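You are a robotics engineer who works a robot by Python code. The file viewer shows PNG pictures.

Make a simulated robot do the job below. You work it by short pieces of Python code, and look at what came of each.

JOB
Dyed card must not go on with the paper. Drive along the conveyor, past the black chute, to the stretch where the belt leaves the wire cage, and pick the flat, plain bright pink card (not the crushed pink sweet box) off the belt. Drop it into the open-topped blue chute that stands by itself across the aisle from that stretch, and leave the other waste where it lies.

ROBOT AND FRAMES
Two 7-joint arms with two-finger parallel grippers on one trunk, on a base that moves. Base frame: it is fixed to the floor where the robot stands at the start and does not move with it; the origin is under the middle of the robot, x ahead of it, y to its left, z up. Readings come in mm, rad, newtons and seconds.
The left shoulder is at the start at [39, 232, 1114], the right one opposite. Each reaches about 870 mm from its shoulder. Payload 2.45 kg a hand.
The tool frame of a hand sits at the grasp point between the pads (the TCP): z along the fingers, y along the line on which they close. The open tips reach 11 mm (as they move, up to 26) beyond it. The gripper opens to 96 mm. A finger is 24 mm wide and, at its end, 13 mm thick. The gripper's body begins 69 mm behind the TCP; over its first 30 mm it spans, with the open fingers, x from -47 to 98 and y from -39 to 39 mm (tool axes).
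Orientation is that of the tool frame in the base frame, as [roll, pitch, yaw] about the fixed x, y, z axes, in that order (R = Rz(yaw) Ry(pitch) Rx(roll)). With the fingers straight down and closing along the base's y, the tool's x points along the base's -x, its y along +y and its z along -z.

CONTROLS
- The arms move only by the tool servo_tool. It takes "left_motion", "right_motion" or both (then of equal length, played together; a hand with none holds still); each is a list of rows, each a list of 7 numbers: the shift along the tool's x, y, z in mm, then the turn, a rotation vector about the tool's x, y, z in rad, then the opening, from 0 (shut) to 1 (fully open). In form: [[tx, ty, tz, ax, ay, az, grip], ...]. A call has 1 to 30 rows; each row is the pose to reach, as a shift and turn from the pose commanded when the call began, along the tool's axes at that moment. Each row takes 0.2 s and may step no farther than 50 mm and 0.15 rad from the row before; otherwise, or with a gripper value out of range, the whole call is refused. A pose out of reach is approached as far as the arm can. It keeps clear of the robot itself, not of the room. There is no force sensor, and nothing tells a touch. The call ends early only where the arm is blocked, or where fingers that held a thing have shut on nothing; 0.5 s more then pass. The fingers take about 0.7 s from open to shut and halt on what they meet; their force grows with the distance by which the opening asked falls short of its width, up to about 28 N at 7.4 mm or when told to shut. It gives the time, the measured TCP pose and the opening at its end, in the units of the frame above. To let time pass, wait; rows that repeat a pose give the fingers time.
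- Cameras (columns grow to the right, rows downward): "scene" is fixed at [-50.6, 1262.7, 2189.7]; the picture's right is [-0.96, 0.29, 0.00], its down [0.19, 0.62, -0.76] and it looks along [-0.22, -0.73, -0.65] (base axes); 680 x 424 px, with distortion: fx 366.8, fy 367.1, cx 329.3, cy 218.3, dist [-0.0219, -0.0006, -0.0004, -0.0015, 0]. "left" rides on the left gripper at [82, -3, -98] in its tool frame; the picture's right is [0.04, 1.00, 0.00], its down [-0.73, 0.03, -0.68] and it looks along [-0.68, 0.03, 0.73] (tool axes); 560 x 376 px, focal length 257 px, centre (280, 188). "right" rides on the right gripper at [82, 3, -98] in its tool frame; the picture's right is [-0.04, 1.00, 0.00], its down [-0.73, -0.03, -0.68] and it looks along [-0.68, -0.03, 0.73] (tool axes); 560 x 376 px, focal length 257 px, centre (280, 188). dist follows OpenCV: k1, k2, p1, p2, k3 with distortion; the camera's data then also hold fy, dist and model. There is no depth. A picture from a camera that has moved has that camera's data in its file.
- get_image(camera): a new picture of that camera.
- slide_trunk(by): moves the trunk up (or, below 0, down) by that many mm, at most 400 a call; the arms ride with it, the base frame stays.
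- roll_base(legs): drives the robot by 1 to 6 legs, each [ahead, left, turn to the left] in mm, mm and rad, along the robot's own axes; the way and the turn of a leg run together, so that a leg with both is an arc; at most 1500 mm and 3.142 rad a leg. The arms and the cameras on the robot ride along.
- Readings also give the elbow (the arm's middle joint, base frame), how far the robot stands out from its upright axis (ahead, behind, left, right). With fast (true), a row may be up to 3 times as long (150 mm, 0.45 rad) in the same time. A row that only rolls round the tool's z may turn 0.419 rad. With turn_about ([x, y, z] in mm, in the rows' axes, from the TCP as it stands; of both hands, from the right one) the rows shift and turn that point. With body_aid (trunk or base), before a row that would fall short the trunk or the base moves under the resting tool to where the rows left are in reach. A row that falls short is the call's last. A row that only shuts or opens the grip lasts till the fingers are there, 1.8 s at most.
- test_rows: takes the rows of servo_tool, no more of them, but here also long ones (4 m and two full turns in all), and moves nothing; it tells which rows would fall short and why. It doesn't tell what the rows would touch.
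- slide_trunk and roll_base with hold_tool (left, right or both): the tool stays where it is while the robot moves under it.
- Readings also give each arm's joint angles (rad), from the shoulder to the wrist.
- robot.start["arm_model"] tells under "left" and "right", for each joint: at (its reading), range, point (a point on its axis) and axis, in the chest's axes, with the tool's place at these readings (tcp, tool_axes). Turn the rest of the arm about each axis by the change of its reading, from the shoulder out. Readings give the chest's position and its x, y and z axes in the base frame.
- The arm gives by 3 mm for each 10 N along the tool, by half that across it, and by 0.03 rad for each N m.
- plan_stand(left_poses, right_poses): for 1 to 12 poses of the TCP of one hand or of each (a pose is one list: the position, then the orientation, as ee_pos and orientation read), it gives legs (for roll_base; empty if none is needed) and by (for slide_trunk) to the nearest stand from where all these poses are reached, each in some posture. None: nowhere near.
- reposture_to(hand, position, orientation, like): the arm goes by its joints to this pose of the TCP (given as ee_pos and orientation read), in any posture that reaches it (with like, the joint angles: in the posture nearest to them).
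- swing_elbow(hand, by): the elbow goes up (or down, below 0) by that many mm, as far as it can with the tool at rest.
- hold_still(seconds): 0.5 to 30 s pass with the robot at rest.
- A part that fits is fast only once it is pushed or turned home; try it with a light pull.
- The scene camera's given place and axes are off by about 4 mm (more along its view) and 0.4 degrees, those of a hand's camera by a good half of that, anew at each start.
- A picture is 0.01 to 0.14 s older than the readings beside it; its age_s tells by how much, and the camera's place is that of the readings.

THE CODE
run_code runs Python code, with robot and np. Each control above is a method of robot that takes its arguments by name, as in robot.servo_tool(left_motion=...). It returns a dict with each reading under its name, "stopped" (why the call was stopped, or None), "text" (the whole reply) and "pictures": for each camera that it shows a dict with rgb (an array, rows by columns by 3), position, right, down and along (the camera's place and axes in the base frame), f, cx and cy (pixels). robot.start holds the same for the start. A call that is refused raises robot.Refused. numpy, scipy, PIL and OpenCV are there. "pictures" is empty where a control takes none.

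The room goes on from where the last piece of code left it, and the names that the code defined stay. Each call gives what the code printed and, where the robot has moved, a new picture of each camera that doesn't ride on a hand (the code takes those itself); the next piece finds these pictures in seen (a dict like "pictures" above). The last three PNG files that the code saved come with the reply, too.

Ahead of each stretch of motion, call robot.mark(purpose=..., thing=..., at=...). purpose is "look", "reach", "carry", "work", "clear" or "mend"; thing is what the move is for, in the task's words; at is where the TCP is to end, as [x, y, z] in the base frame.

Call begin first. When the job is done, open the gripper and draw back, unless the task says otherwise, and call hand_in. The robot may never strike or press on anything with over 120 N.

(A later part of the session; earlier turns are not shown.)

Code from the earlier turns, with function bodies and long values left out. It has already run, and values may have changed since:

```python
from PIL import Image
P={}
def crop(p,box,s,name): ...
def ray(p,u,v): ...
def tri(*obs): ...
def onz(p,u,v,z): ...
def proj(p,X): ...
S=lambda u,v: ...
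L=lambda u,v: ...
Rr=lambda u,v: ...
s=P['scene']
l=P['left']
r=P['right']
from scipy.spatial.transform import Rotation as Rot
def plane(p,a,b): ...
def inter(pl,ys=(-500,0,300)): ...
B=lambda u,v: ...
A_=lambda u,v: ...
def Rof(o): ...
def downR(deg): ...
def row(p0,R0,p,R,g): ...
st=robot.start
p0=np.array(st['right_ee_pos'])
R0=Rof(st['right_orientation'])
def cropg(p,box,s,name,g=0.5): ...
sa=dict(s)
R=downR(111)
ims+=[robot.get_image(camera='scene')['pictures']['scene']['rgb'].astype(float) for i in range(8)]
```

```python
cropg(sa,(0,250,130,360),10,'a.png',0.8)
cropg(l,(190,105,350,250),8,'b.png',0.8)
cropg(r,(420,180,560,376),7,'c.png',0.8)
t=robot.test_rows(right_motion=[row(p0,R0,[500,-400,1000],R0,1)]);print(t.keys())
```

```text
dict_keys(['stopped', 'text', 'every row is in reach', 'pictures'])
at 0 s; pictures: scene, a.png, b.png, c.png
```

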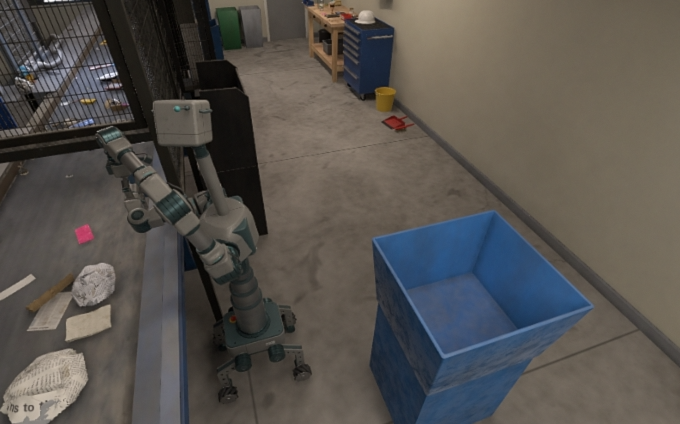

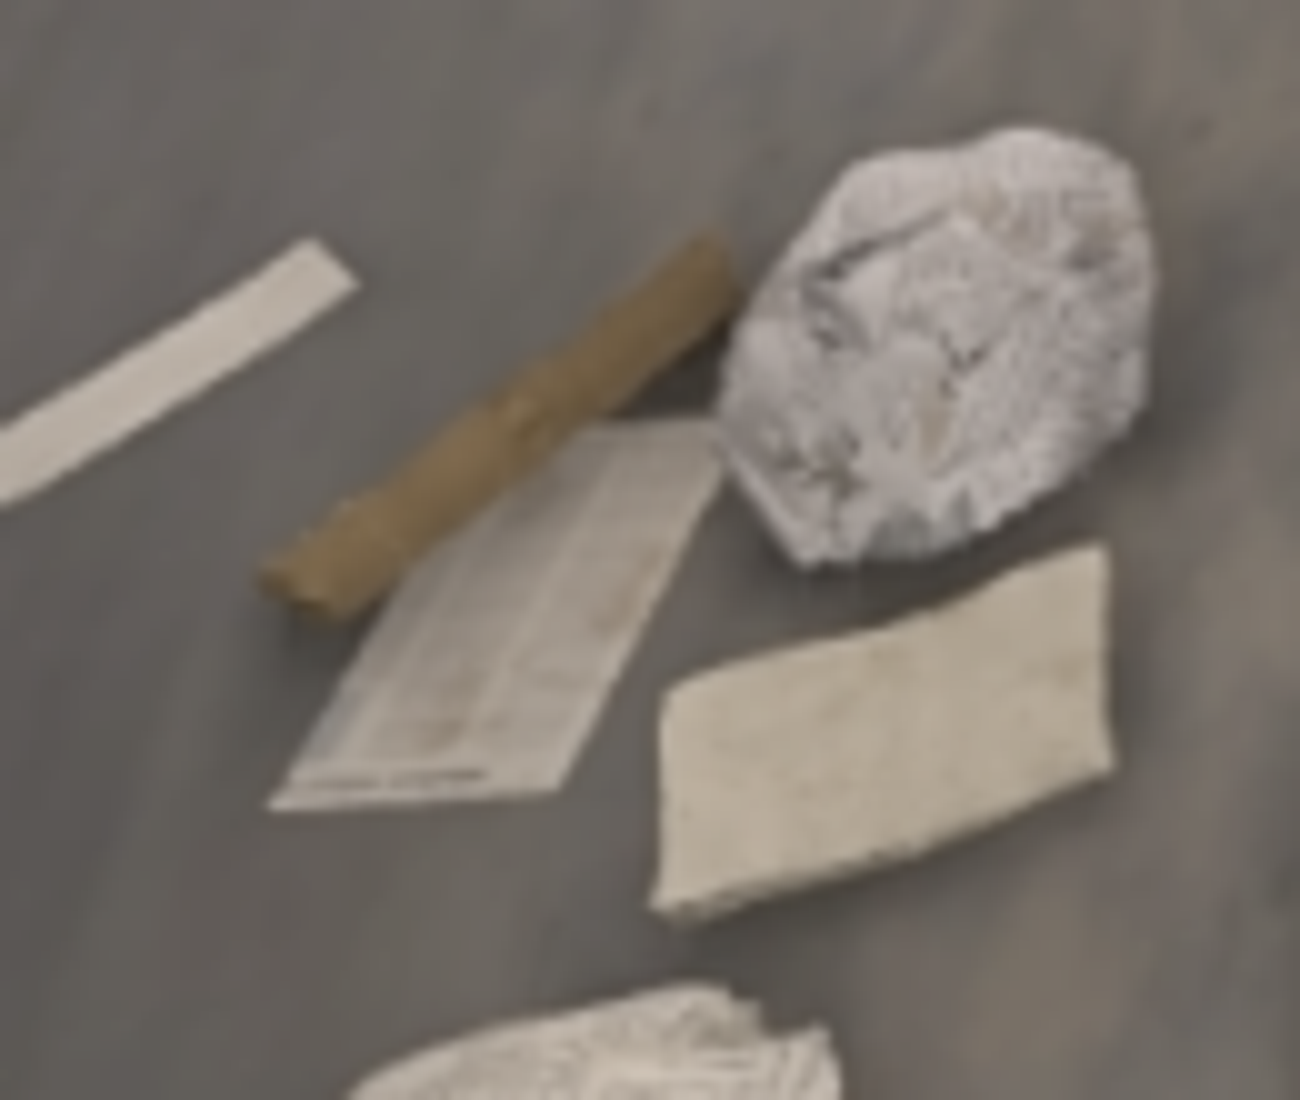

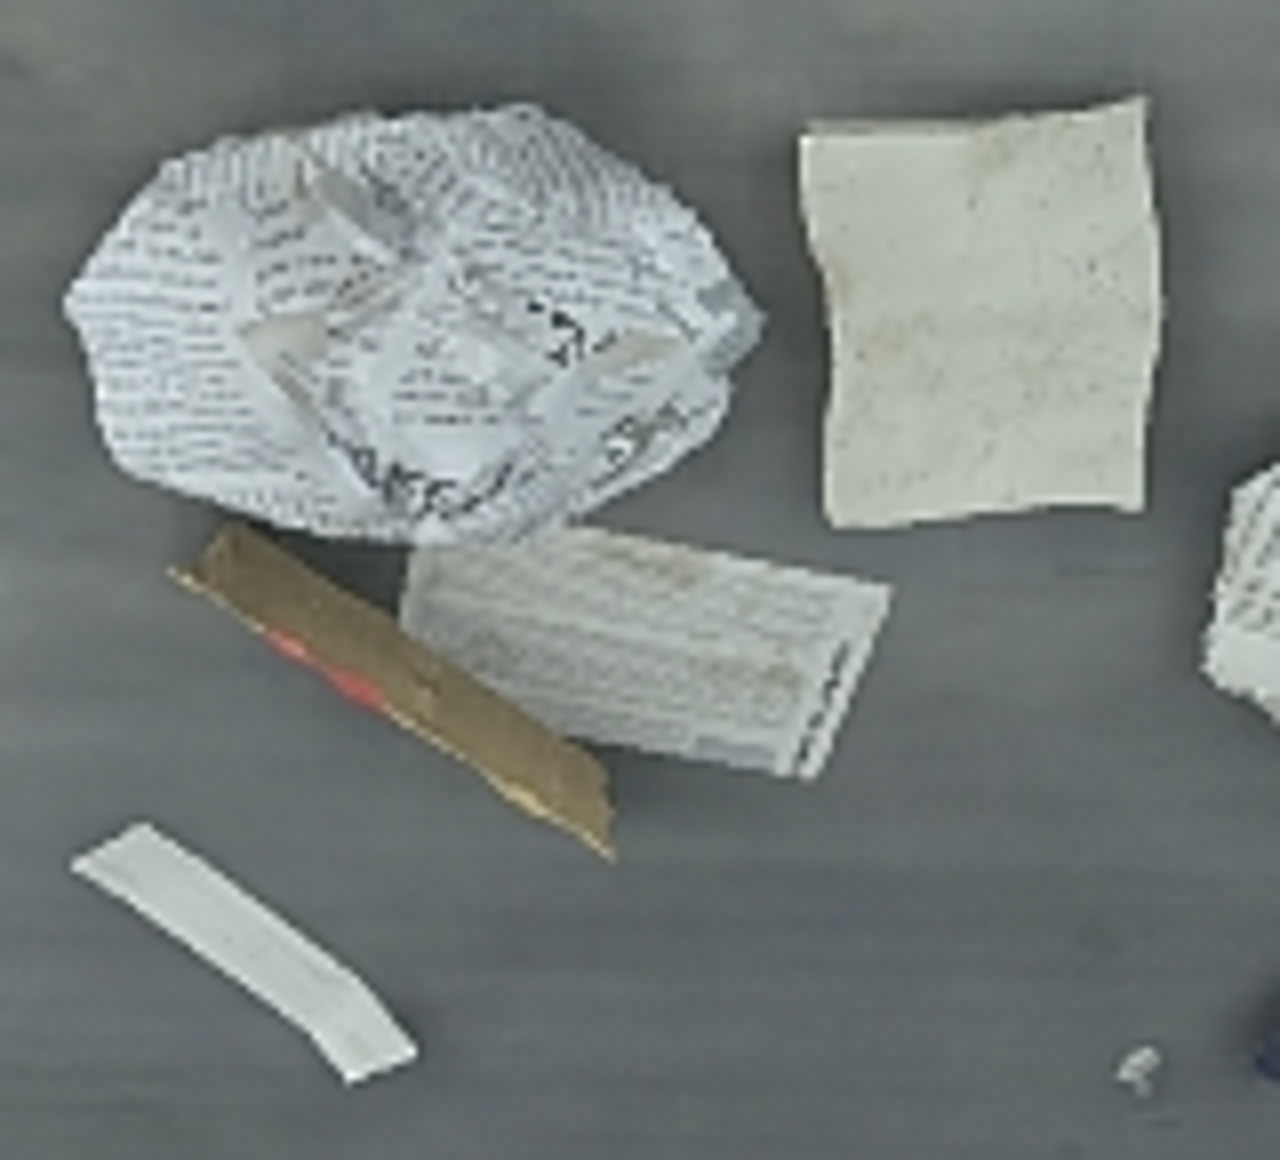

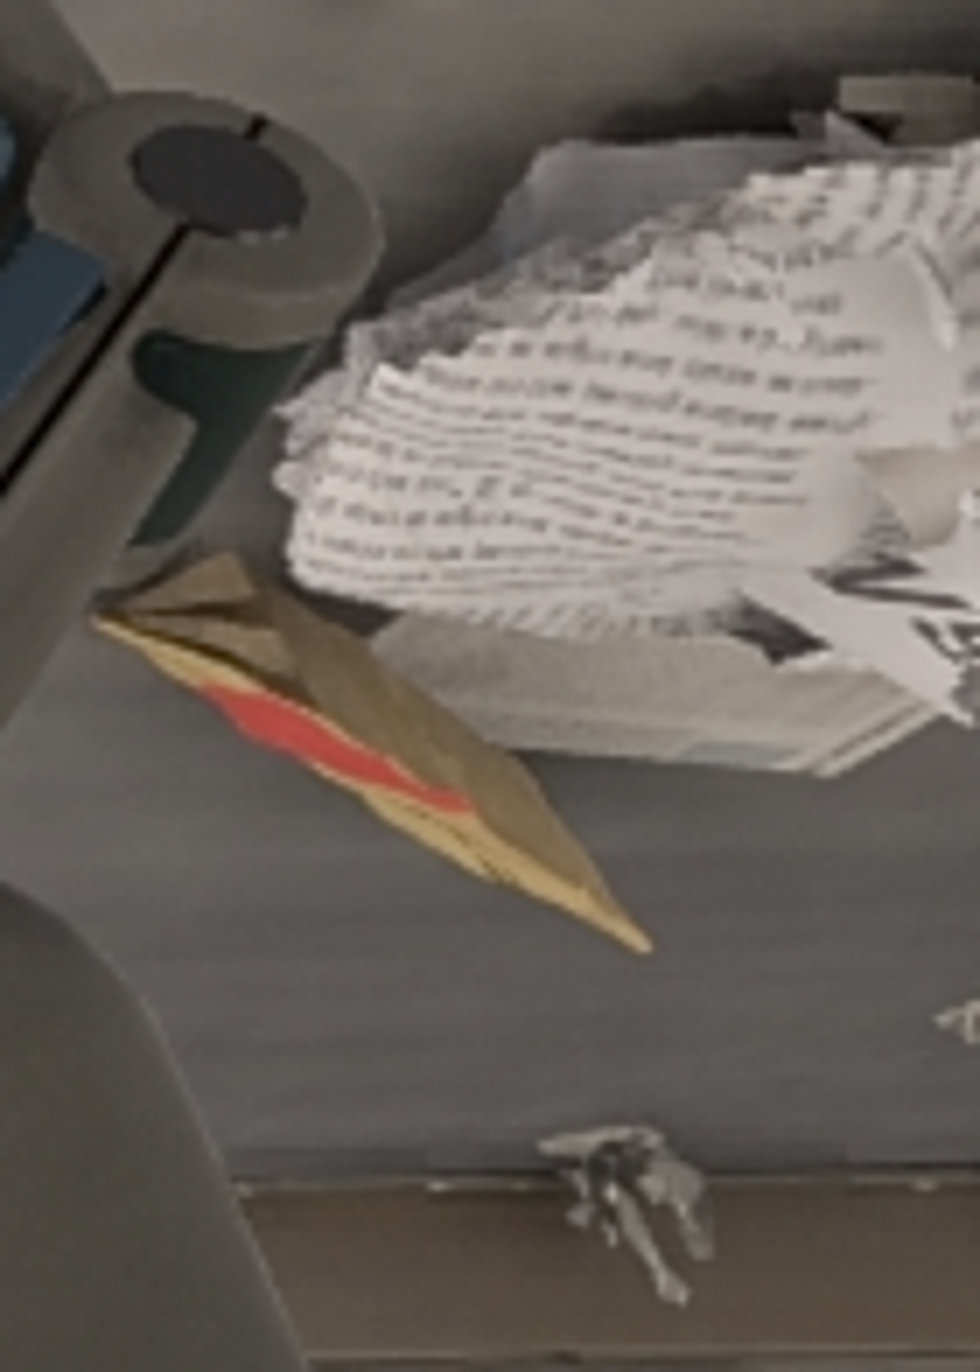

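```python
from scipy.optimize import least_squares
def px(c,ox,oy,k): return lambda u,v:(c,ox+u/k-.5,oy+v/k-.5)
S1,L1,R1=px('scene',64,214,20),px('left',85,145,16),px('right',230,240,12)
S2,L2,R2=px('scene',0,250,10),px('left',190,105,8),px('right',420,180,7)
OBS=dict(A=[S1(215,315),L1(380,628),R1(330,572)],B=[S1(480,190),L1(108,390),R1(120,400)],C=[S1(612,478),L1(660,178),R1(872,125)],D=[S1(305,612),R1(1005,368)],
 n1=[S2(265,810),L2(815,780),R2(832,777)],n2=[S2(558,793),L2(893,587)],w1=[S2(312,237),L2(70,864)],w2=[S2(362,285),L2(145,820)],
 b1=[S2(1106,541),L2(800,135)],b2=[S2(1113,768),L2(1146,96)],b3=[S2(651,908),L2(1143,511)],b4=[S2(664,688),L2(828,528)],
 k1=[S2(712,228),L2(166,571),R2(92,620)],k2=[S2(254,577),L2(615,862),R2(653,953)])
def adj(p,d):
    q=dict(p);Rm=Rot.from_rotvec(d[3:]);q['position']=p['position']+d[:3]
    for k in('right','down','along'):q[k]=Rm.apply(p[k])
    return q
cams=['scene','left','right'];sig=dict(scene=[4]*3+[.007]*3,left=[2.3]*3+[.004]*3,right=[2.3]*3+[.004]*3)
names=list(OBS)
X0=np.array([tri(*[(P[c],u,v) for c,u,v in OBS[n]])[0] for n in names])
def res(x):
    Q={c:adj(P[c],x[6*i:6*i+6]*sig[c]) for i,c in enumerate(cams)}
    X=x[18:].reshape(-1,3);e=list(x[:18])
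    for n,Xn in zip(names,X):
        for c,u,v in OBS[n]: e+=list((proj(Q[c],Xn)-[u,v])/0.4)
    return np.array(e)
sol=least_squares(res,np.r_[np.zeros(18),X0.ravel()])
Q={c:adj(P[c],sol.x[6*i:6*i+6]*sig[c]) for i,c in enumerate(cams)}
print(sol.x[:18].round(2),np.abs(sol.fun[18:]).max())
cov=np.linalg.inv(sol.jac.T@sol.jac);sd=np.sqrt(np.diag(cov))[18:].reshape(-1,3)
for n,X,d in zip(names,sol.x[18:].reshape(-1,3),sd):print(n,X.round(1),d.round(1))
s,l,r=Q['scene'],Q['left'],Q['right']
# edges by profile
g=sa['rgb'].mean(2)
for v in (250,300,400): print(v,g[v-3:v+4,128:195].mean(0).round().astype(int).tolist())
gl=l['rgb'].mean(2)
for u in (200,350,540): print(u,np.argmin(gl[5:50,u-2:u+3].mean(1))+5,(l['rgb'][62:90,u-2:u+3,2].astype(int)-l['rgb'][62:90,u-2:u+3,0]).mean(1).round().tolist())
Z=px(s,130,120,9)
for n,q in dict(postL1=(215,200),postL2=(335,560),postR1=(335,240),postR2=(450,590),legL1=(525,1080),legL2=(645,1440),legR=(720,1440)).items():
    o,d=ray(*Z(*q));print(n,[round(o[0]+d[0]/d[1]*(y-o[1])) for y in(-300,-370,-700)])
```

```text
[-0.65  0.1  -0.14  0.11  0.28 -0.98  0.06 -0.37  0.08 -0.19  0.27  0.02
  0.32  0.32  0.    0.16  0.28 -0.58] 3.3725296657831905
A [ 831.2 -560.9  847.4] [5.7 3.2 4.2]
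B [ 766.2 -586.5  851.3] [5.6 3.4 4.4]
C [ 721.5 -470.1  834.7] [4.5 2.6 3.9]
D [ 796.2 -446.6  831.7] [5.1 2.6 4. ]
n1 [913.3  62.1 827.8] [3.9 3.2 3.3]
n2 [796.6  86.6 824.7] [3.9 3.1 3.7]
w1 [ 984.5 -292.1  829.2] [5.5 3.8 4.8]
w2 [ 953.2 -252.   827.8] [5.2 3.6 4.7]
b1 [578.   31.3 843. ] [3.4 2.7 3.9]
b2 [563.7 150.9 833.3] [3.2 2.9 3.6]
b3 [732.2 178.5 848.9] [3.5 3.1 3.5]
b4 [754.8  55.  839. ] [3.8 3.  3.7]
k1 [ 787.8 -220.1  838.7] [3.8 2.7 3.2]
k2 [915.7 -26.5 879.5] [4.  3.  3.2]
250 [90, 89, 87, 86, 86, 87, 88, 87, 86, 83, 80, 79, 77, 76, 74, 72, 72, 84, 90, 89, 89, 89, 89, 89, 89, 88, 87, 86, 85, 84, 84, 83, 83, 82, 82, 81, 82, 85, 84, 84, 83, 83, 82, 81, 81, 79, 77, 76, 74, 52, 47, 48, 41, 34, 39, 36, 18, 15, 15, 16, 20, 28, 28, 20, 9, 6, 6]
300 [88, 87, 86, 85, 85, 82, 78, 74, 72, 69, 67, 64, 67, 83, 88, 88, 87, 87, 87, 86, 86, 86, 86, 86, 86, 85, 85, 85, 85, 85, 85, 84, 84, 83, 75, 88, 87, 87, 86, 84, 83, 82, 82, 82, 81, 80, 80, 79, 79, 78, 55, 50, 52, 47, 40, 41, 40, 41, 41, 41, 42, 42, 43, 43, 42, 42, 42]
400 [71, 67, 63, 60, 61, 79, 87, 87, 87, 87, 87, 87, 87, 86, 86, 87, 87, 88, 88, 88, 88, 88, 89, 89, 89, 89, 89, 90, 90, 90, 91, 94, 105, 110, 111, 111, 111, 111, 112, 112, 112, 112, 112, 111, 111, 110, 110, 110, 108, 108, 109, 98, 60, 64, 69, 74, 56, 51, 50, 51, 65, 73, 73, 72, 73, 73, 73]
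200 17 [18.0, 19.0, 21.0, 23.0, 23.0, 19.0, 11.0, 3.0, 0.0, -0.0, -1.0, 0.0, 0.0, -0.0, 1.0, 0.0, 1.0, 1.0, 1.0, 1.0, 1.0, 1.0, 2.0, 2.0, 3.0, 3.0, 3.0, 3.0]
350 23 [15.0, 15.0, 14.0, 14.0, 14.0, 15.0, 15.0, 15.0, 17.0, 18.0, 18.0, 14.0, 8.0, 4.0, 4.0, 5.0, 4.0, 5.0, 5.0, 5.0, 5.0, 4.0, 4.0, 5.0, 6.0, 6.0, 6.0, 5.0]
540 33 [20.0, 20.0, 20.0, 20.0, 19.0, 19.0, 19.0, 19.0, 19.0, 19.0, 19.0, 18.0, 18.0, 16.0, 15.0, 15.0, 16.0, 18.0, 16.0, 11.0, 5.0, 4.0, 6.0, 6.0, 7.0, 6.0, 6.0, 5.0]
postL1 [242, 255, 318]
postL2 [244, 257, 320]
postR1 [196, 207, 259]
postR2 [194, 205, 257]
legL1 [238, 251, 313]
legL2 [241, 254, 316]
legR [196, 207, 260]
at 0 s; pictures: none, as the robot has not moved
```

```python
def xz(p,u,v,zs):
    return [onz(p,u,v,z).round().tolist() for z in zs]
zs=(830,880,930,980)
print('edge1')
for q in[(s,144.5,250),(s,140.6,300),(s,132.6,400),(l,200,67.9),(l,350,73.5),(l,540,81),(r,5,128.5),(r,550,104)]:print(xz(*q,zs))
print('line2')
for q in[(s,163.6,250),(s,162,300),(s,159.4,400),(l,200,17),(l,350,23.5),(l,540,32.6)]:print(xz(*q,zs))
print('outer top')
for q in[(s,176.6,250),(s,177.6,300),(s,179.2,400)]:print(xz(*q,zs))
print('outer blue')
for q in[(s,183.5,250),(s,184.8,300),(s,187.5,400)]:print(xz(*q,(600,700,800,900)))
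def ony(p,u,v,y):
    o,d=ray(p,u,v);return (o+d*(y-o[1])/d[1]).round()
print('frame bottom',[ (ony(s,150,141.5,y),ony(s,1,162.5,y)) for y in(-300,-370)])
print('wires',[ony(s,0,v/6,-340) for v in(65,268,455,620)])
C6=px(s,150,200,6)
print('chest bottom',[ony(*C6(550,370),y) for y in (60,110)],[ony(*C6(632,315),y) for y in (0,60,110)])
print('chest top front',[onz(*C6(322,105),z) for z in (1180,1220)])
H=px(s,0,0,6)
print('head',[ (ony(*H(920,610),y),ony(*H(950,870),y),ony(*H(1190,880),y)) for y in (90,130)])
```

```text
edge1
[[457.0, -294.0, 830.0], [438.0, -237.0, 880.0], [420.0, -180.0, 930.0], [401.0, -122.0, 980.0]]
[[454.0, 38.0, 830.0], [436.0, 83.0, 880.0], [417.0, 128.0, 930.0], [398.0, 173.0, 980.0]]
[[452.0, 504.0, 830.0], [434.0, 532.0, 880.0], [415.0, 560.0, 930.0], [396.0, 588.0, 980.0]]
[[451.0, -197.0, 830.0], [434.0, -183.0, 880.0], [418.0, -169.0, 930.0], [401.0, -154.0, 980.0]]
[[448.0, 173.0, 830.0], [431.0, 159.0, 880.0], [415.0, 145.0, 930.0], [399.0, 132.0, 980.0]]
[[445.0, 658.0, 830.0], [429.0, 608.0, 880.0], [413.0, 557.0, 930.0], [397.0, 507.0, 980.0]]
[[468.0, -817.0, 830.0], [442.0, -756.0, 880.0], [416.0, -695.0, 930.0], [390.0, -634.0, 980.0]]
[[464.0, -207.0, 830.0], [439.0, -261.0, 880.0], [414.0, -315.0, 930.0], [389.0, -369.0, 980.0]]
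line2
[[362.0, -265.0, 830.0], [347.0, -209.0, 880.0], [331.0, -152.0, 930.0], [316.0, -96.0, 980.0]]
[[361.0, 67.0, 830.0], [346.0, 111.0, 880.0], [330.0, 155.0, 930.0], [315.0, 199.0, 980.0]]
[[359.0, 533.0, 830.0], [344.0, 560.0, 880.0], [328.0, 586.0, 930.0], [313.0, 613.0, 980.0]]
[[345.0, -179.0, 830.0], [336.0, -166.0, 880.0], [328.0, -154.0, 930.0], [319.0, -141.0, 980.0]]
[[342.0, 149.0, 830.0], [334.0, 137.0, 880.0], [326.0, 125.0, 930.0], [317.0, 113.0, 980.0]]
[[341.0, 580.0, 830.0], [333.0, 536.0, 880.0], [325.0, 491.0, 930.0], [316.0, 446.0, 980.0]]
outer top
[[297.0, -245.0, 830.0], [284.0, -189.0, 880.0], [272.0, -134.0, 930.0], [259.0, -78.0, 980.0]]
[[293.0, 88.0, 830.0], [280.0, 131.0, 880.0], [268.0, 174.0, 930.0], [255.0, 218.0, 980.0]]
[[290.0, 554.0, 830.0], [277.0, 580.0, 880.0], [265.0, 606.0, 930.0], [252.0, 632.0, 980.0]]
outer blue
[[317.0, -488.0, 600.0], [293.0, -378.0, 700.0], [270.0, -267.0, 800.0], [247.0, -157.0, 900.0]]
[[315.0, -100.0, 600.0], [292.0, -14.0, 700.0], [269.0, 72.0, 800.0], [246.0, 158.0, 900.0]]
[[314.0, 444.0, 600.0], [291.0, 496.0, 700.0], [268.0, 547.0, 800.0], [245.0, 599.0, 900.0]]
frame bottom [(array([ 255., -300., 1422.]), array([ 815., -300., 1424.])), (array([ 269., -370., 1387.]), array([ 853., -370., 1389.]))]
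wires [array([ 576., -340., 1938.]), array([ 625., -340., 1837.]), array([ 675., -340., 1735.]), array([ 723., -340., 1639.])]
chest bottom [array([-16.,  60., 959.]), array([ -18.,  110., 1011.])] [array([-85.,   0., 939.]), array([-83.,  60., 998.]), array([ -82.,  110., 1048.])]
chest top front [array([  99.1,  -28. , 1180. ]), array([  93.1,   23.2, 1220. ])]
head [(array([ 132.,   90., 1741.]), array([ 158.,   90., 1599.]), array([  38.,   90., 1572.])), (array([ 126.,  130., 1757.]), array([ 151.,  130., 1619.]), array([  35.,  130., 1593.]))]
at 0 s; pictures: none, as the robot has not moved
```

```python
def T(*o): return tri(*[(Q[c],u,v) for c,u,v in o])
top=[T(S2(965,350),L2(560,335)),T(S2(835,320),L2(410,495)),T(S2(830,475),L2(630,435))];print(top)
assert max(t[0][2] for t in top)<945
robot.mark(purpose='reach',thing='flat bright pink card',at=[711,-171,998])
o=robot.roll_base(legs=[[78,-40,0.63]]);print(o['text'])
def snap(cs=('right','left')):
    out={}
    for c in cs:
        p=robot.get_image(camera=c)['pictures'][c];out[c]=p
        im=Image.fromarray(p['rgb']);im.resize((im.width*2,im.height*2),Image.LANCZOS).save(c+'.png')
    return out
P2=snap()
```

```text
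[(array([626.6, -49.1, 899. ]), [0.3, 0.3]), (array([ 700.9, -104.8,  885.4]), [5.9, 5.9]), (array([692.9, -25.5, 863.7]), [0.3, 0.3])]
time: 2.2
left_ee_pos: [340.8, 168.9, 1393.2]
left_orientation: [3.14, -0.001, -2.499]
left_opening: 96.0
left_joint angles: [2.943, 0.042, -2.0, 1.025, -0.312, 2.009, -2.152]
left_elbow: [71.9, 252.2, 1438.1]
right_ee_pos: [712.3, -164.1, 997.3]
right_orientation: [3.14, -0.004, -2.502]
right_opening: 96.1
right_joint angles: [1.602, -0.19, 1.229, 1.782, 1.562, 1.908, 1.559]
right_elbow: [508.7, 59.6, 1103.3]
trunk travel left (down, up): [-282.0, 284.0]
robot x, y, heading: [83.9, -8.6, 0.638]
stands out: [465.0, 307.0, 299.0, 566.0]
chest position: [104.2, -0.3, 1114.6]
chest axes: [[0.7978, 0.5954, -0.0952], [-0.598, 0.8015, 0.0015], [0.0772, 0.0557, 0.9955]]
at 2 s; pictures: scene, right.png, left.png
```

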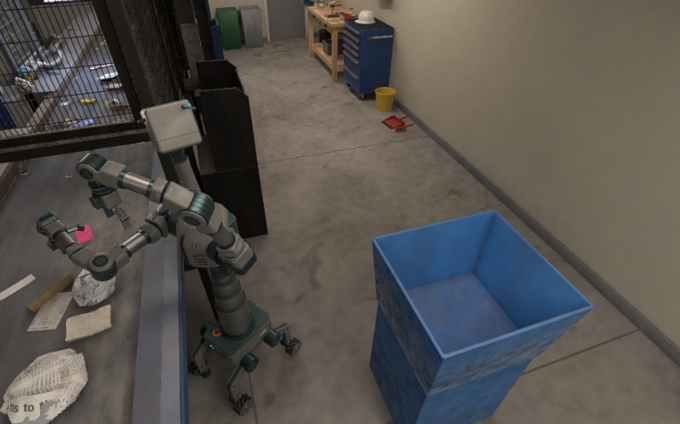

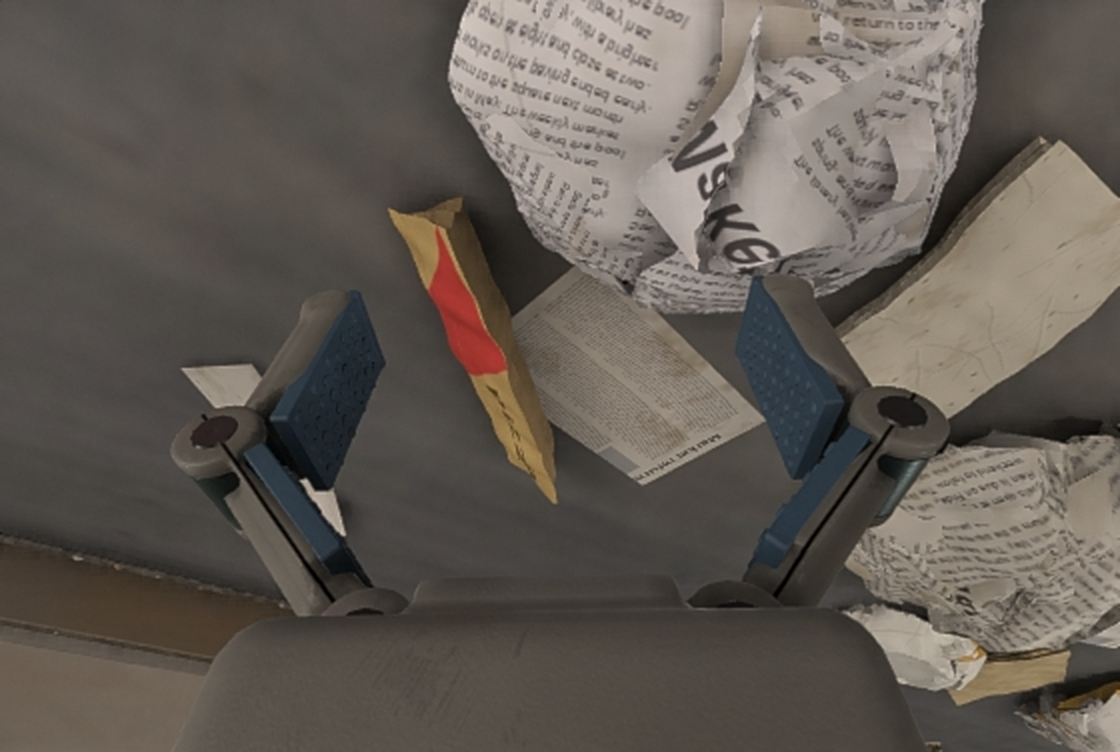

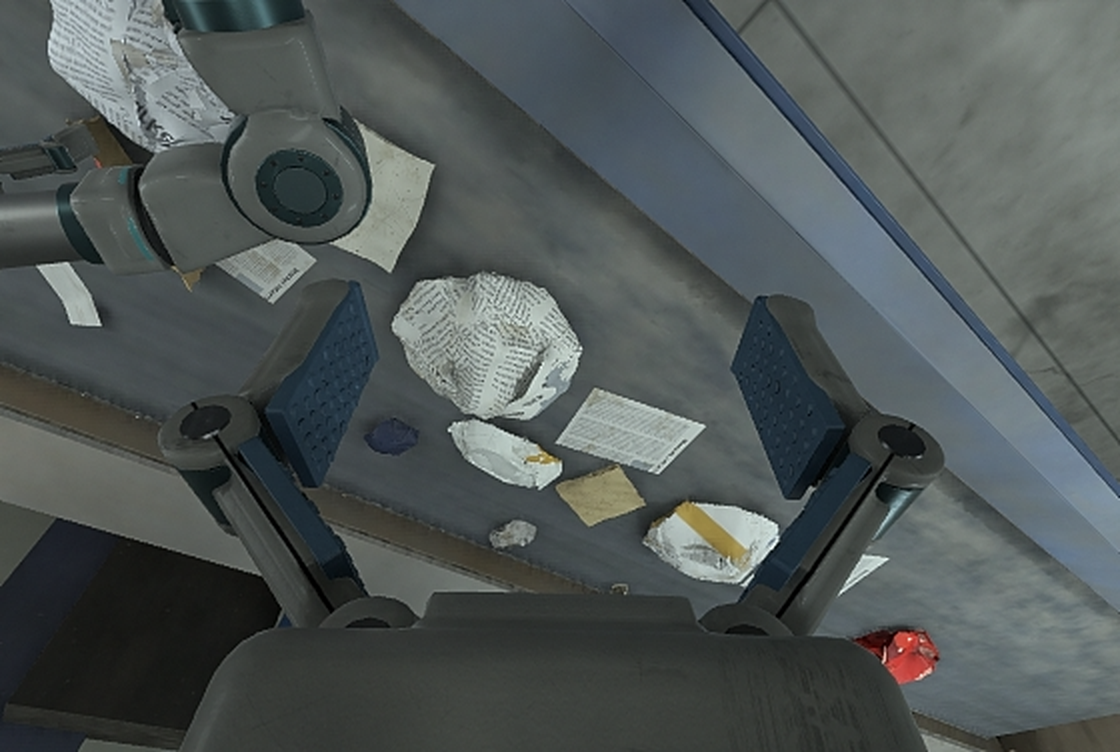

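```python
from scipy.spatial.transform import Slerp
def cur(o): return np.array(o['right_ee_pos']),Rof(o['right_orientation'])
def path(p0,R0,p1,R1,n,g0,g1=None,ctrl=None):
    g1=g0 if g1 is None else g1
    sl=Slerp([0,1],Rot.concatenate([R0,R1]));rows=[];p1=np.array(p1,float)
    c=(p0+p1)/2 if ctrl is None else np.array(ctrl,float)
    for i in range(1,n+1):
        u=i/n;t=min(1,0.5*u+0.5*(3*u*u-2*u**3))
        rows.append(row(p0,R0,(1-t)**2*p0+2*t*(1-t)*c+t*t*p1,sl(t),g0+(g1-g0)*t))
    return rows
p0,R0=cur(o);RG=downR(110)
rows=path(p0,R0,[777,-513,915],RG,13,1,ctrl=[765,-440,990])
t=robot.test_rows(right_motion=rows+[row(p0,R0,[778,-516,842],RG,1)]);print(t['text'])
if t.get('every row is in reach') is not None or 'every row' in t['text']:
    robot.mark(purpose='reach',thing='flat bright pink card',at=[777,-513,915])
    o=robot.servo_tool(right_motion=rows);print(o['text'])
    P3=snap(('right',))
```

```text
every row is in reach
time: 5.8
left_ee_pos: [340.8, 168.8, 1393.4]
left_orientation: [3.14, -0.001, -2.499]
left_opening: 96.0
left_joint angles: [2.943, 0.052, -2.002, 1.038, -0.314, 2.004, -2.155]
left_elbow: [73.3, 256.8, 1441.7]
right_ee_pos: [774.5, -513.3, 917.0]
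right_orientation: [-3.14, 0.005, -1.221]
right_opening: 96.1
right_joint angles: [1.737, 0.766, 1.578, 0.944, 1.497, 1.555, 0.152]
right_elbow: [590.2, -246.0, 1130.7]
right joints allow a turn about the tool's z of: [2.793, -3.142]
trunk travel left (down, up): [-282.0, 284.0]
robot x, y, heading: [83.8, -8.7, 0.638]
stands out: [366.0, 309.0, 298.0, 920.0]
chest position: [105.2, -3.0, 1115.2]
chest axes: [[0.7984, 0.5949, -0.0934], [-0.5972, 0.8021, 0.0037], [0.0771, 0.0528, 0.9956]]
at 6 s; pictures: scene, right.png
```

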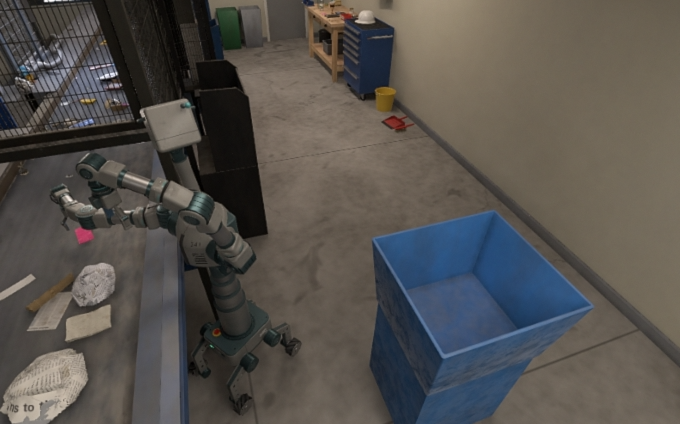

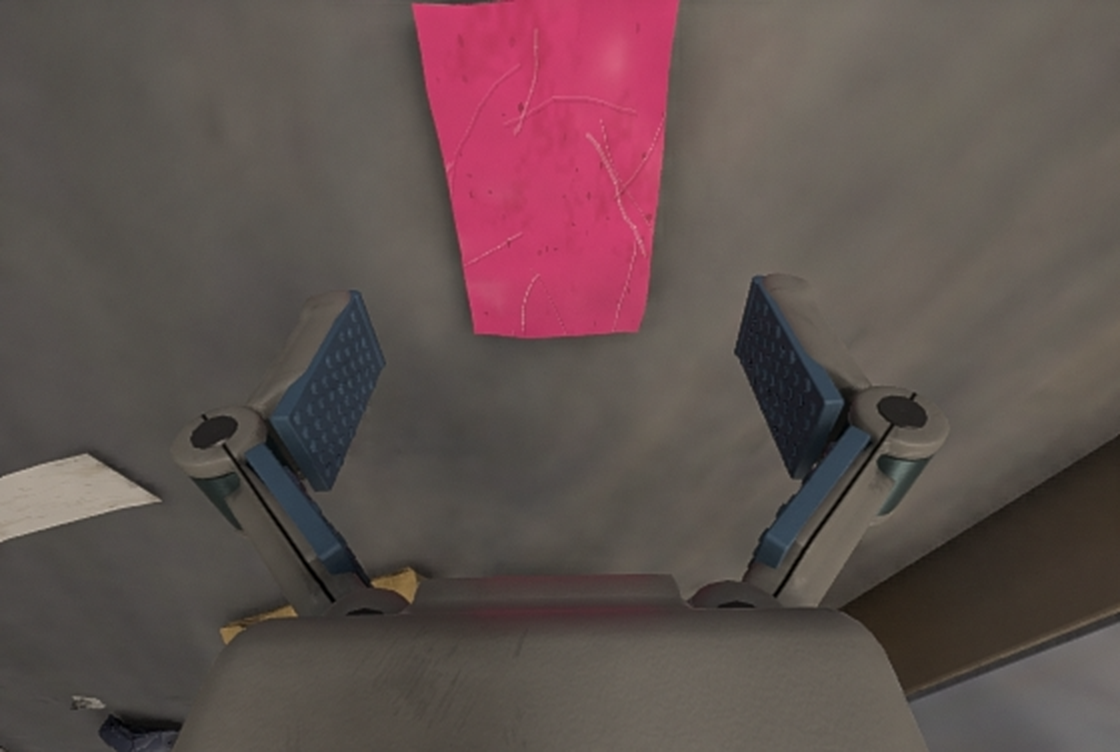

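```python
V=dict(scene=P['scene'],left=P['left'],right=P['right'],r2=P2['right'],l2=P2['left'],r3=P3['right'])
own=dict(scene='scene',left='left',right='right',r2='right',l2='left',r3='right')
r2,l2,r3=px('r2',0,0,2),px('l2',0,0,2),px('r3',0,0,2)
O2={k:list(v) for k,v in OBS.items()}
O2['A']+=[r3(413,3)];O2['D']+=[r3(474,334)];O2['C']+=[r3(640,332)]
O2['w1']+=[r3(87,453),r2(180,368)];O2['w2']+=[r3(163,502),r2(253,364)]
O2['k1']+=[r2(387,209)];O2['k2']+=[r2(556,505),l2(192,291)];O2['n1']+=[r2(642,485),l2(273,304)];O2['n2']+=[l2(316,260)]
O2['b2']+=[l2(436,165)];O2['b3']+=[l2(390,272)];O2['b1']+=[r2(1060,140)]
def adjc(p,d,e):
    M=np.array([p['right'],p['down'],p['along']]).T
    return adj(p,np.r_[M@d[:3],M@d[3:]]+e)
vs=list(V);nv=len(vs)
def views(x):
    return {v:adjc(V[v],x[6*cams.index(own[v]):][:6]*sig[own[v]],x[18+6*i:][:6]*np.array([.7]*3+[.002]*3)) for i,v in enumerate(vs)}
n0=18+6*nv
def res2(x):
    Qv=views(x);e=list(x[:n0])
    for n,Xn in zip(names,x[n0:].reshape(-1,3)):
        for c,u,v in O2[n]: e+=list((proj(Qv[c],Xn)-[u,v])/0.5)
    return np.array(e)
sol2=least_squares(res2,np.r_[np.zeros(n0),sol.x[18:]],loss='soft_l1',f_scale=2)
QV=views(sol2.x);sd=np.sqrt(np.diag(np.linalg.inv(sol2.jac.T@sol2.jac)))[n0:].reshape(-1,3)
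XX=dict(zip(names,sol2.x[n0:].reshape(-1,3)))
print(sol2.x[:18].round(2),np.abs(sol2.fun[n0:]).max())
p0,R0=cur(o)
for n,d in zip(names,sd):print(n,XX[n].round(1),d.round(1),R0.inv().apply(XX[n]-p0).round(1) if n in 'ABCD' else '')
c,u,v=R1(163,283)
for z in (824,828,832): print('lower leaf corner',onz(QV['right'],u,v,z),R0.inv().apply(onz(QV['right'],u,v,z)-p0).round(1))
for q in [(447,170),(662,170),(461,260),(651,260)]:
    X=onz(QV['r3'],q[0]/2-.5,q[1]/2-.5,840);print(X,R0.inv().apply(X-p0).round(1))
# finger tips in tool frame
for q,y in [((358,291),-48),((385,362),-48),((754,277),48),((735,350),48)]:
    a,d=ray(QV['r3'],q[0]/2-.5,q[1]/2-.5);a=R0.inv().apply(a-p0);d=R0.inv().apply(d);print('tip',(a+d*(y-a[1])/d[1]).round(1))
```

```text
[ 0.22 -0.1   0.35 -0.11  0.92  0.63  0.14  0.36  0.35 -0.36 -0.06 -0.13
  0.89  0.12 -0.02 -0.15  0.26  0.63] 4.707607215725034
A [ 829.1 -559.7  850. ] [1.1 1.2 2.8] [ 62.6 -35.3  66.8]
B [ 765.7 -584.7  853.4] [2.6 1.8 3. ] [64.4 32.8 63.3]
C [ 722.3 -468.2  836.4] [1.2 1.1 2.4] [-59.9  33.7  80.8]
D [ 791.9 -444.9  836.6] [1.1 1.3 2.6] [-57.9 -39.7  80.8]
n1 [912.5  62.5 830.7] [1.7 1.5 2.6] 
n2 [796.9  86.  828.3] [2.6 1.7 3.7] 
w1 [ 983.2 -291.1  833. ] [1.4 1.5 2.6] 
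w2 [ 951.5 -250.6  833.3] [1.4 1.4 2.6] 
b1 [578.3  31.3 845.6] [1.3 1.6 2.5] 
b2 [564.4 151.2 836.5] [2.  1.6 3.7] 
b3 [732.6 177.  851. ] [2.3 1.7 3.5] 
b4 [754.5  55.1 842.4] [2.6 2.  3.8] 
k1 [ 791.2 -216.8  839.1] [1.4 1.1 2.6] 
k2 [913.9 -27.  882.7] [1.7 1.4 2.6] 
lower leaf corner [ 780.9 -583.2  824. ] [68.3 18.1 92.6]
lower leaf corner [ 774.3 -581.9  828. ] [64.8 23.8 88.6]
lower leaf corner [ 767.6 -580.5  832. ] [61.2 29.6 84.6]
[ 814.5 -514.6  840. ] [ 15.3 -37.   77. ]
[ 745.  -536.8  840. ] [12.4 35.9 76.9]
[ 803.8 -481.8  840. ] [-19.2 -38.2  77.2]
[ 734.1 -504.1  840. ] [-22.1  34.9  77.1]
tip [ 13.  -48.    7.4]
tip [-10.6 -48.    8.1]
tip [12.5 48.   8.2]
tip [-10.9  48.    8.8]
at 6 s; pictures: none, as the robot has not moved
```

```python
d=np.array([7,-1,66.])
robot.mark(purpose='reach',thing='flat bright pink card',at=(p0+R0.apply(d)).round().tolist())
o=robot.servo_tool(right_motion=[list(d*f)+[0,0,0,1] for f in (.25,.55,.8,.94,1)]);print(o['text'])
P4=snap(('right',))
```

```text
time: 7.5
left_ee_pos: [340.3, 169.0, 1393.3]
left_orientation: [3.14, -0.001, -2.499]
left_opening: 96.0
left_joint angles: [2.941, 0.051, -2.002, 1.038, -0.314, 2.004, -2.155]
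left_elbow: [70.4, 255.1, 1443.9]
right_ee_pos: [779.7, -518.2, 853.2]
right_orientation: [-3.134, -0.003, -1.222]
right_opening: 96.1
right_joint angles: [1.607, 0.803, 1.724, 0.878, 1.538, 1.45, 0.178]
right_elbow: [588.6, -260.0, 1098.0]
right joints allow a turn about the tool's z of: [2.793, -3.142]
trunk travel left (down, up): [-282.0, 284.0]
robot x, y, heading: [83.8, -8.7, 0.638]
stands out: [366.0, 309.0, 298.0, 926.0]
chest position: [104.2, -2.6, 1115.6]
chest axes: [[0.7984, 0.5949, -0.093], [-0.5973, 0.802, 0.003], [0.0764, 0.0531, 0.9957]]
at 7 s; pictures: scene, right.png
```

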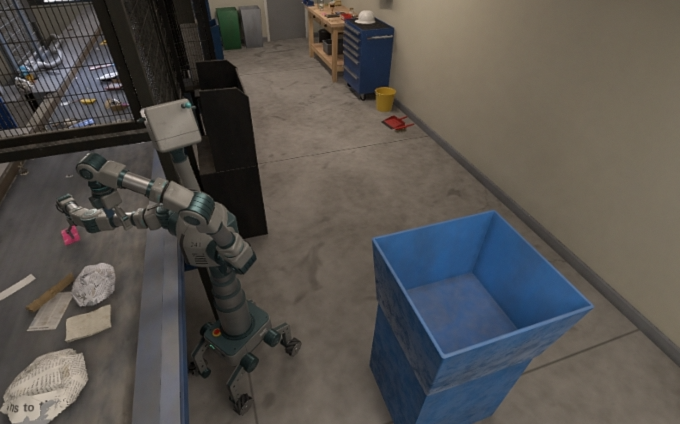

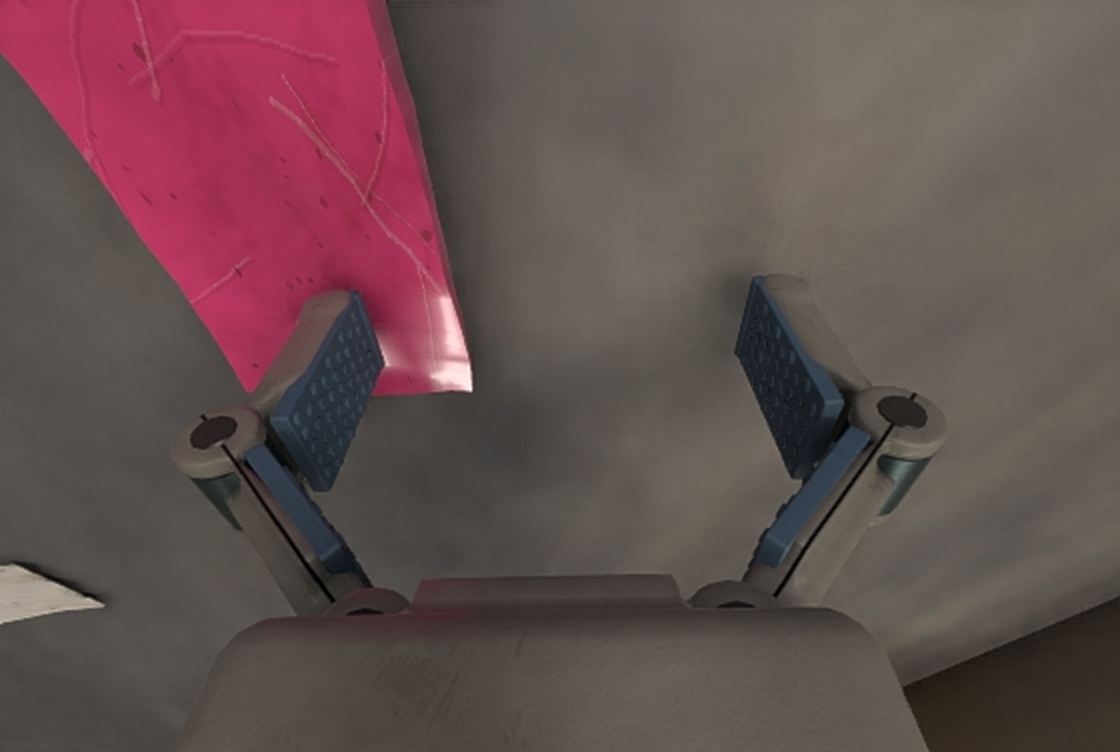

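```python
def calr(p): return adjc(p,sol2.x[12:18]*sig['right'],np.zeros(6))
P5=snap(('right',));c5=calr(P5['right'])
print('change between pictures',np.abs(P5['right']['rgb'].astype(float)-P4['right']['rgb']).mean())
p0,R0=cur(o)
for n,q,z in [('C',(473,391),836),('D',(247,392),836),('edgeL',(190,303),838),('edgeL2',(88,165),843),('edgeL3',(0,52),847),('edgeR',(440,285),838),('edgeR2',(386,62),844),('lowR',(415,103),831)]:
    X=onz(c5,q[0]/2-.5,q[1]/2-.5,z);print(n,X,R0.inv().apply(X-p0).round(1))
print('w2',onz(c5,105/2-.5,605/2-.5,833),XX['w2'])
sc=robot.get_image(camera='scene')['pictures']['scene']
crop(sc,(40,190,120,260),12,'a.png')
cropg(P5['right'],(0,0,280,220),4,'b.png',0.8)
```

```text
change between pictures 7.098402672239108
C [ 793.4 -483.8  836. ] [-27.7 -24.5  17.3]
D [ 860.8 -461.4  836. ] [-25.7 -95.5  17.8]
edgeL [ 871.1 -494.6  838. ] [  9.  -93.8  15.9]
edgeL2 [ 882.6 -530.6  843. ] [ 46.8 -92.4  11. ]
edgeL3 [ 888.6 -550.6  847. ] [ 67.6 -91.2   7.1]
edgeR [ 808.9 -520.5  838. ] [ 12.1 -26.5  15.4]
edgeR2 [ 824.8 -568.8  844. ] [ 62.9 -25.    9.6]
lowR [ 821.3 -559.3  831. ] [ 52.8 -24.9  22.5]
w2 [ 949.2 -263.6  833. ] [ 951.5472653  -250.56684174  833.30117419]
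at 7 s; pictures: right.png, a.png, b.png
```

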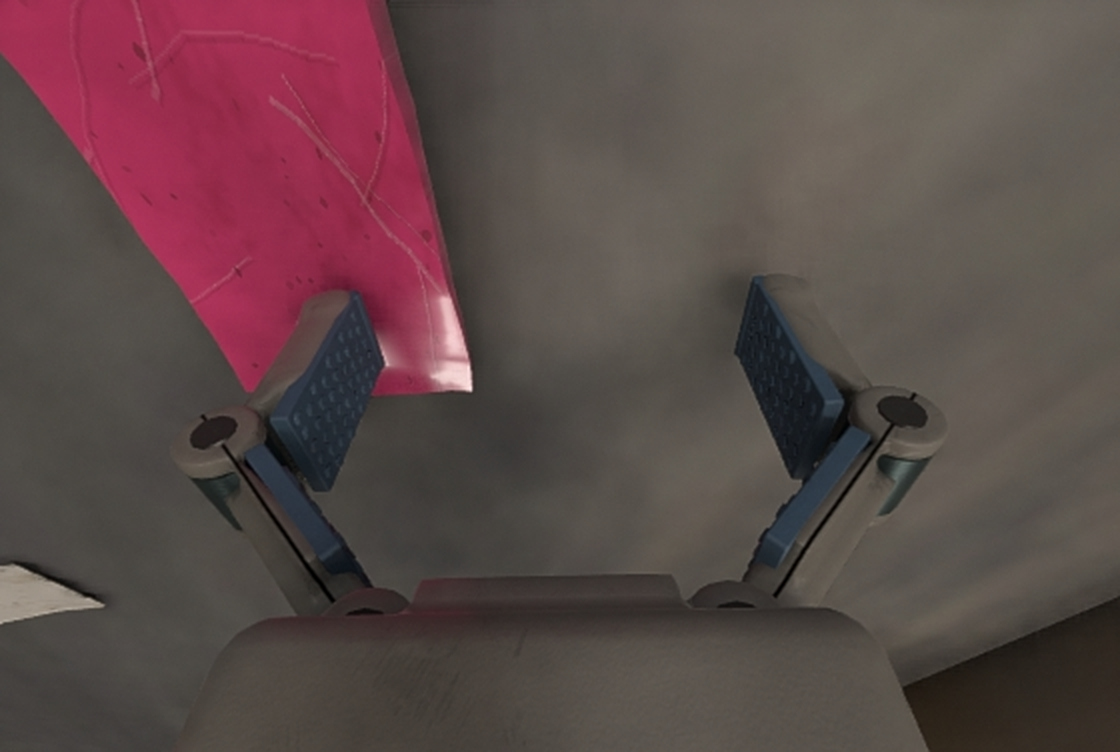

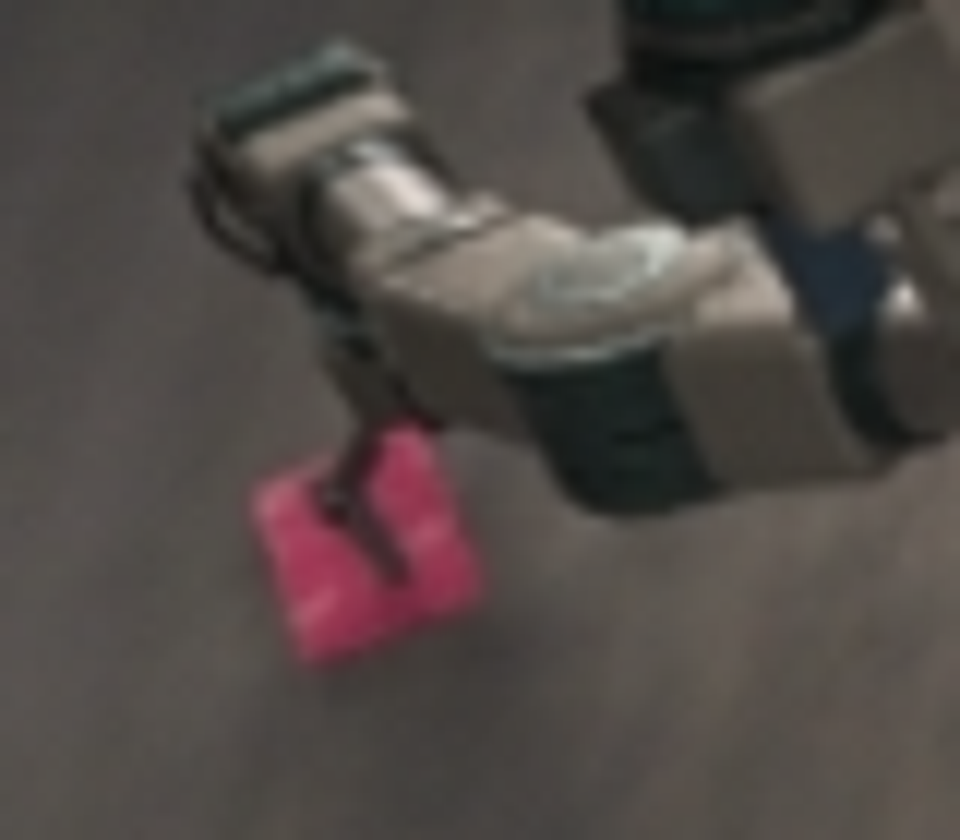

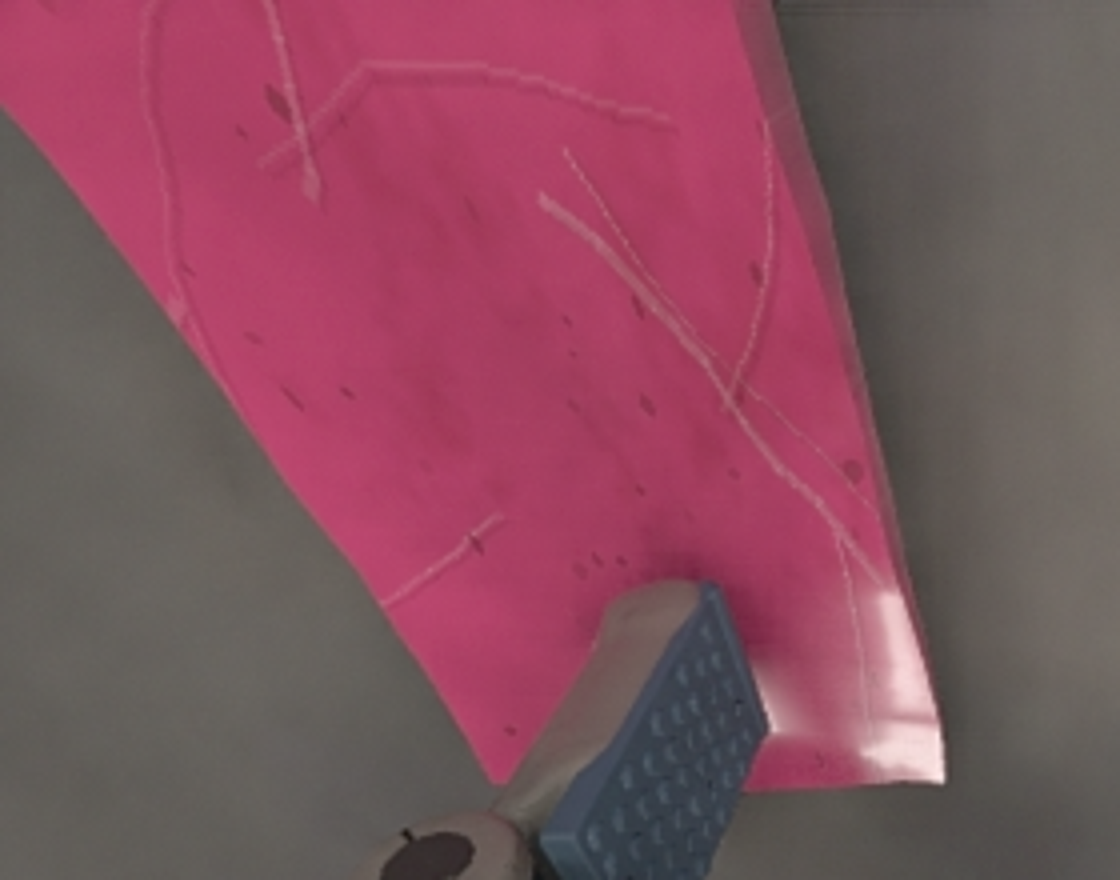

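```python
sb=dict(sc);sb['rgb']=np.mean([robot.get_image(camera='scene')['pictures']['scene']['rgb'].astype(float) for i in range(5)],0)
cropg(sb,(160,280,310,420),8,'a.png',0.5)
cropg(sb,(130,150,270,300),8,'b.png',0.5)
cropg(P3['right'],(195,0,355,180),7,'c.png',0.8)
for dx in (10,35):
    print(robot.test_rows(right_motion=[[0,0,-20,0,0,0,1],[dx,-59,-20,0,0,0,1],[dx,-59,4,0,0,0,1]])['text'])
s=QV['scene'];ll=QV['l2'];zs=(900,930,960,990)
print('edge1',xz(ll,250,44,zs),xz(s,140.6,300,zs),xz(QV['right'],550,104,zs),sep='\n')
print('line2',xz(ll,283,0.5,zs),xz(s,162,300,zs),xz(QV['left'],350,23.5,zs),sep='\n')
print('outer',xz(ll,342,0.5,zs),xz(s,177.6,300,zs),sep='\n')
print('blue',xz(ll,354,0.5,zs),xz(s,184.8,300,zs),sep='\n')
```

```text
right hand would fall short: row 2, 3 (row 2: the arm is stretched; short by 10.0 mm and 0.0 rad; the last pose is in reach with the trunk moved by -100.0 mm; with body_aid the robot looks for a place from which the rows are in reach)
right hand would fall short: row 2, 3 (row 2: the arm is stretched; short by 29.0 mm and 0.0 rad; no clear posture reaches the last pose from here; it does with the base 0.0 mm ahead and -100.0 to the left; it does with the tool turned by [-0.227, -0.471, 0.0] rad about the base axes; with body_aid the robot looks for a place from which the rows are in reach)
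edge1
[[426.0, 161.0, 900.0], [418.0, 159.0, 930.0], [411.0, 157.0, 960.0], [403.0, 155.0, 990.0]]
[[429.0, 99.0, 900.0], [418.0, 126.0, 930.0], [407.0, 153.0, 960.0], [396.0, 180.0, 990.0]]
[[430.0, -280.0, 900.0], [414.0, -312.0, 930.0], [399.0, -345.0, 960.0], [384.0, -378.0, 990.0]]
line2
[[327.0, 168.0, 900.0], [324.0, 165.0, 930.0], [322.0, 163.0, 960.0], [319.0, 160.0, 990.0]]
[[341.0, 127.0, 900.0], [332.0, 153.0, 930.0], [323.0, 180.0, 960.0], [314.0, 206.0, 990.0]]
[[333.0, 133.0, 900.0], [328.0, 126.0, 930.0], [323.0, 118.0, 960.0], [318.0, 111.0, 990.0]]
outer
[[257.0, 253.0, 900.0], [258.0, 246.0, 930.0], [259.0, 240.0, 960.0], [260.0, 233.0, 990.0]]
[[277.0, 147.0, 900.0], [269.0, 173.0, 930.0], [262.0, 199.0, 960.0], [254.0, 224.0, 990.0]]
blue
[[243.0, 270.0, 900.0], [245.0, 263.0, 930.0], [246.0, 255.0, 960.0], [248.0, 247.0, 990.0]]
[[247.0, 156.0, 900.0], [240.0, 182.0, 930.0], [233.0, 207.0, 960.0], [226.0, 233.0, 990.0]]
at 7 s; pictures: scene, a.png, b.png, c.png
```

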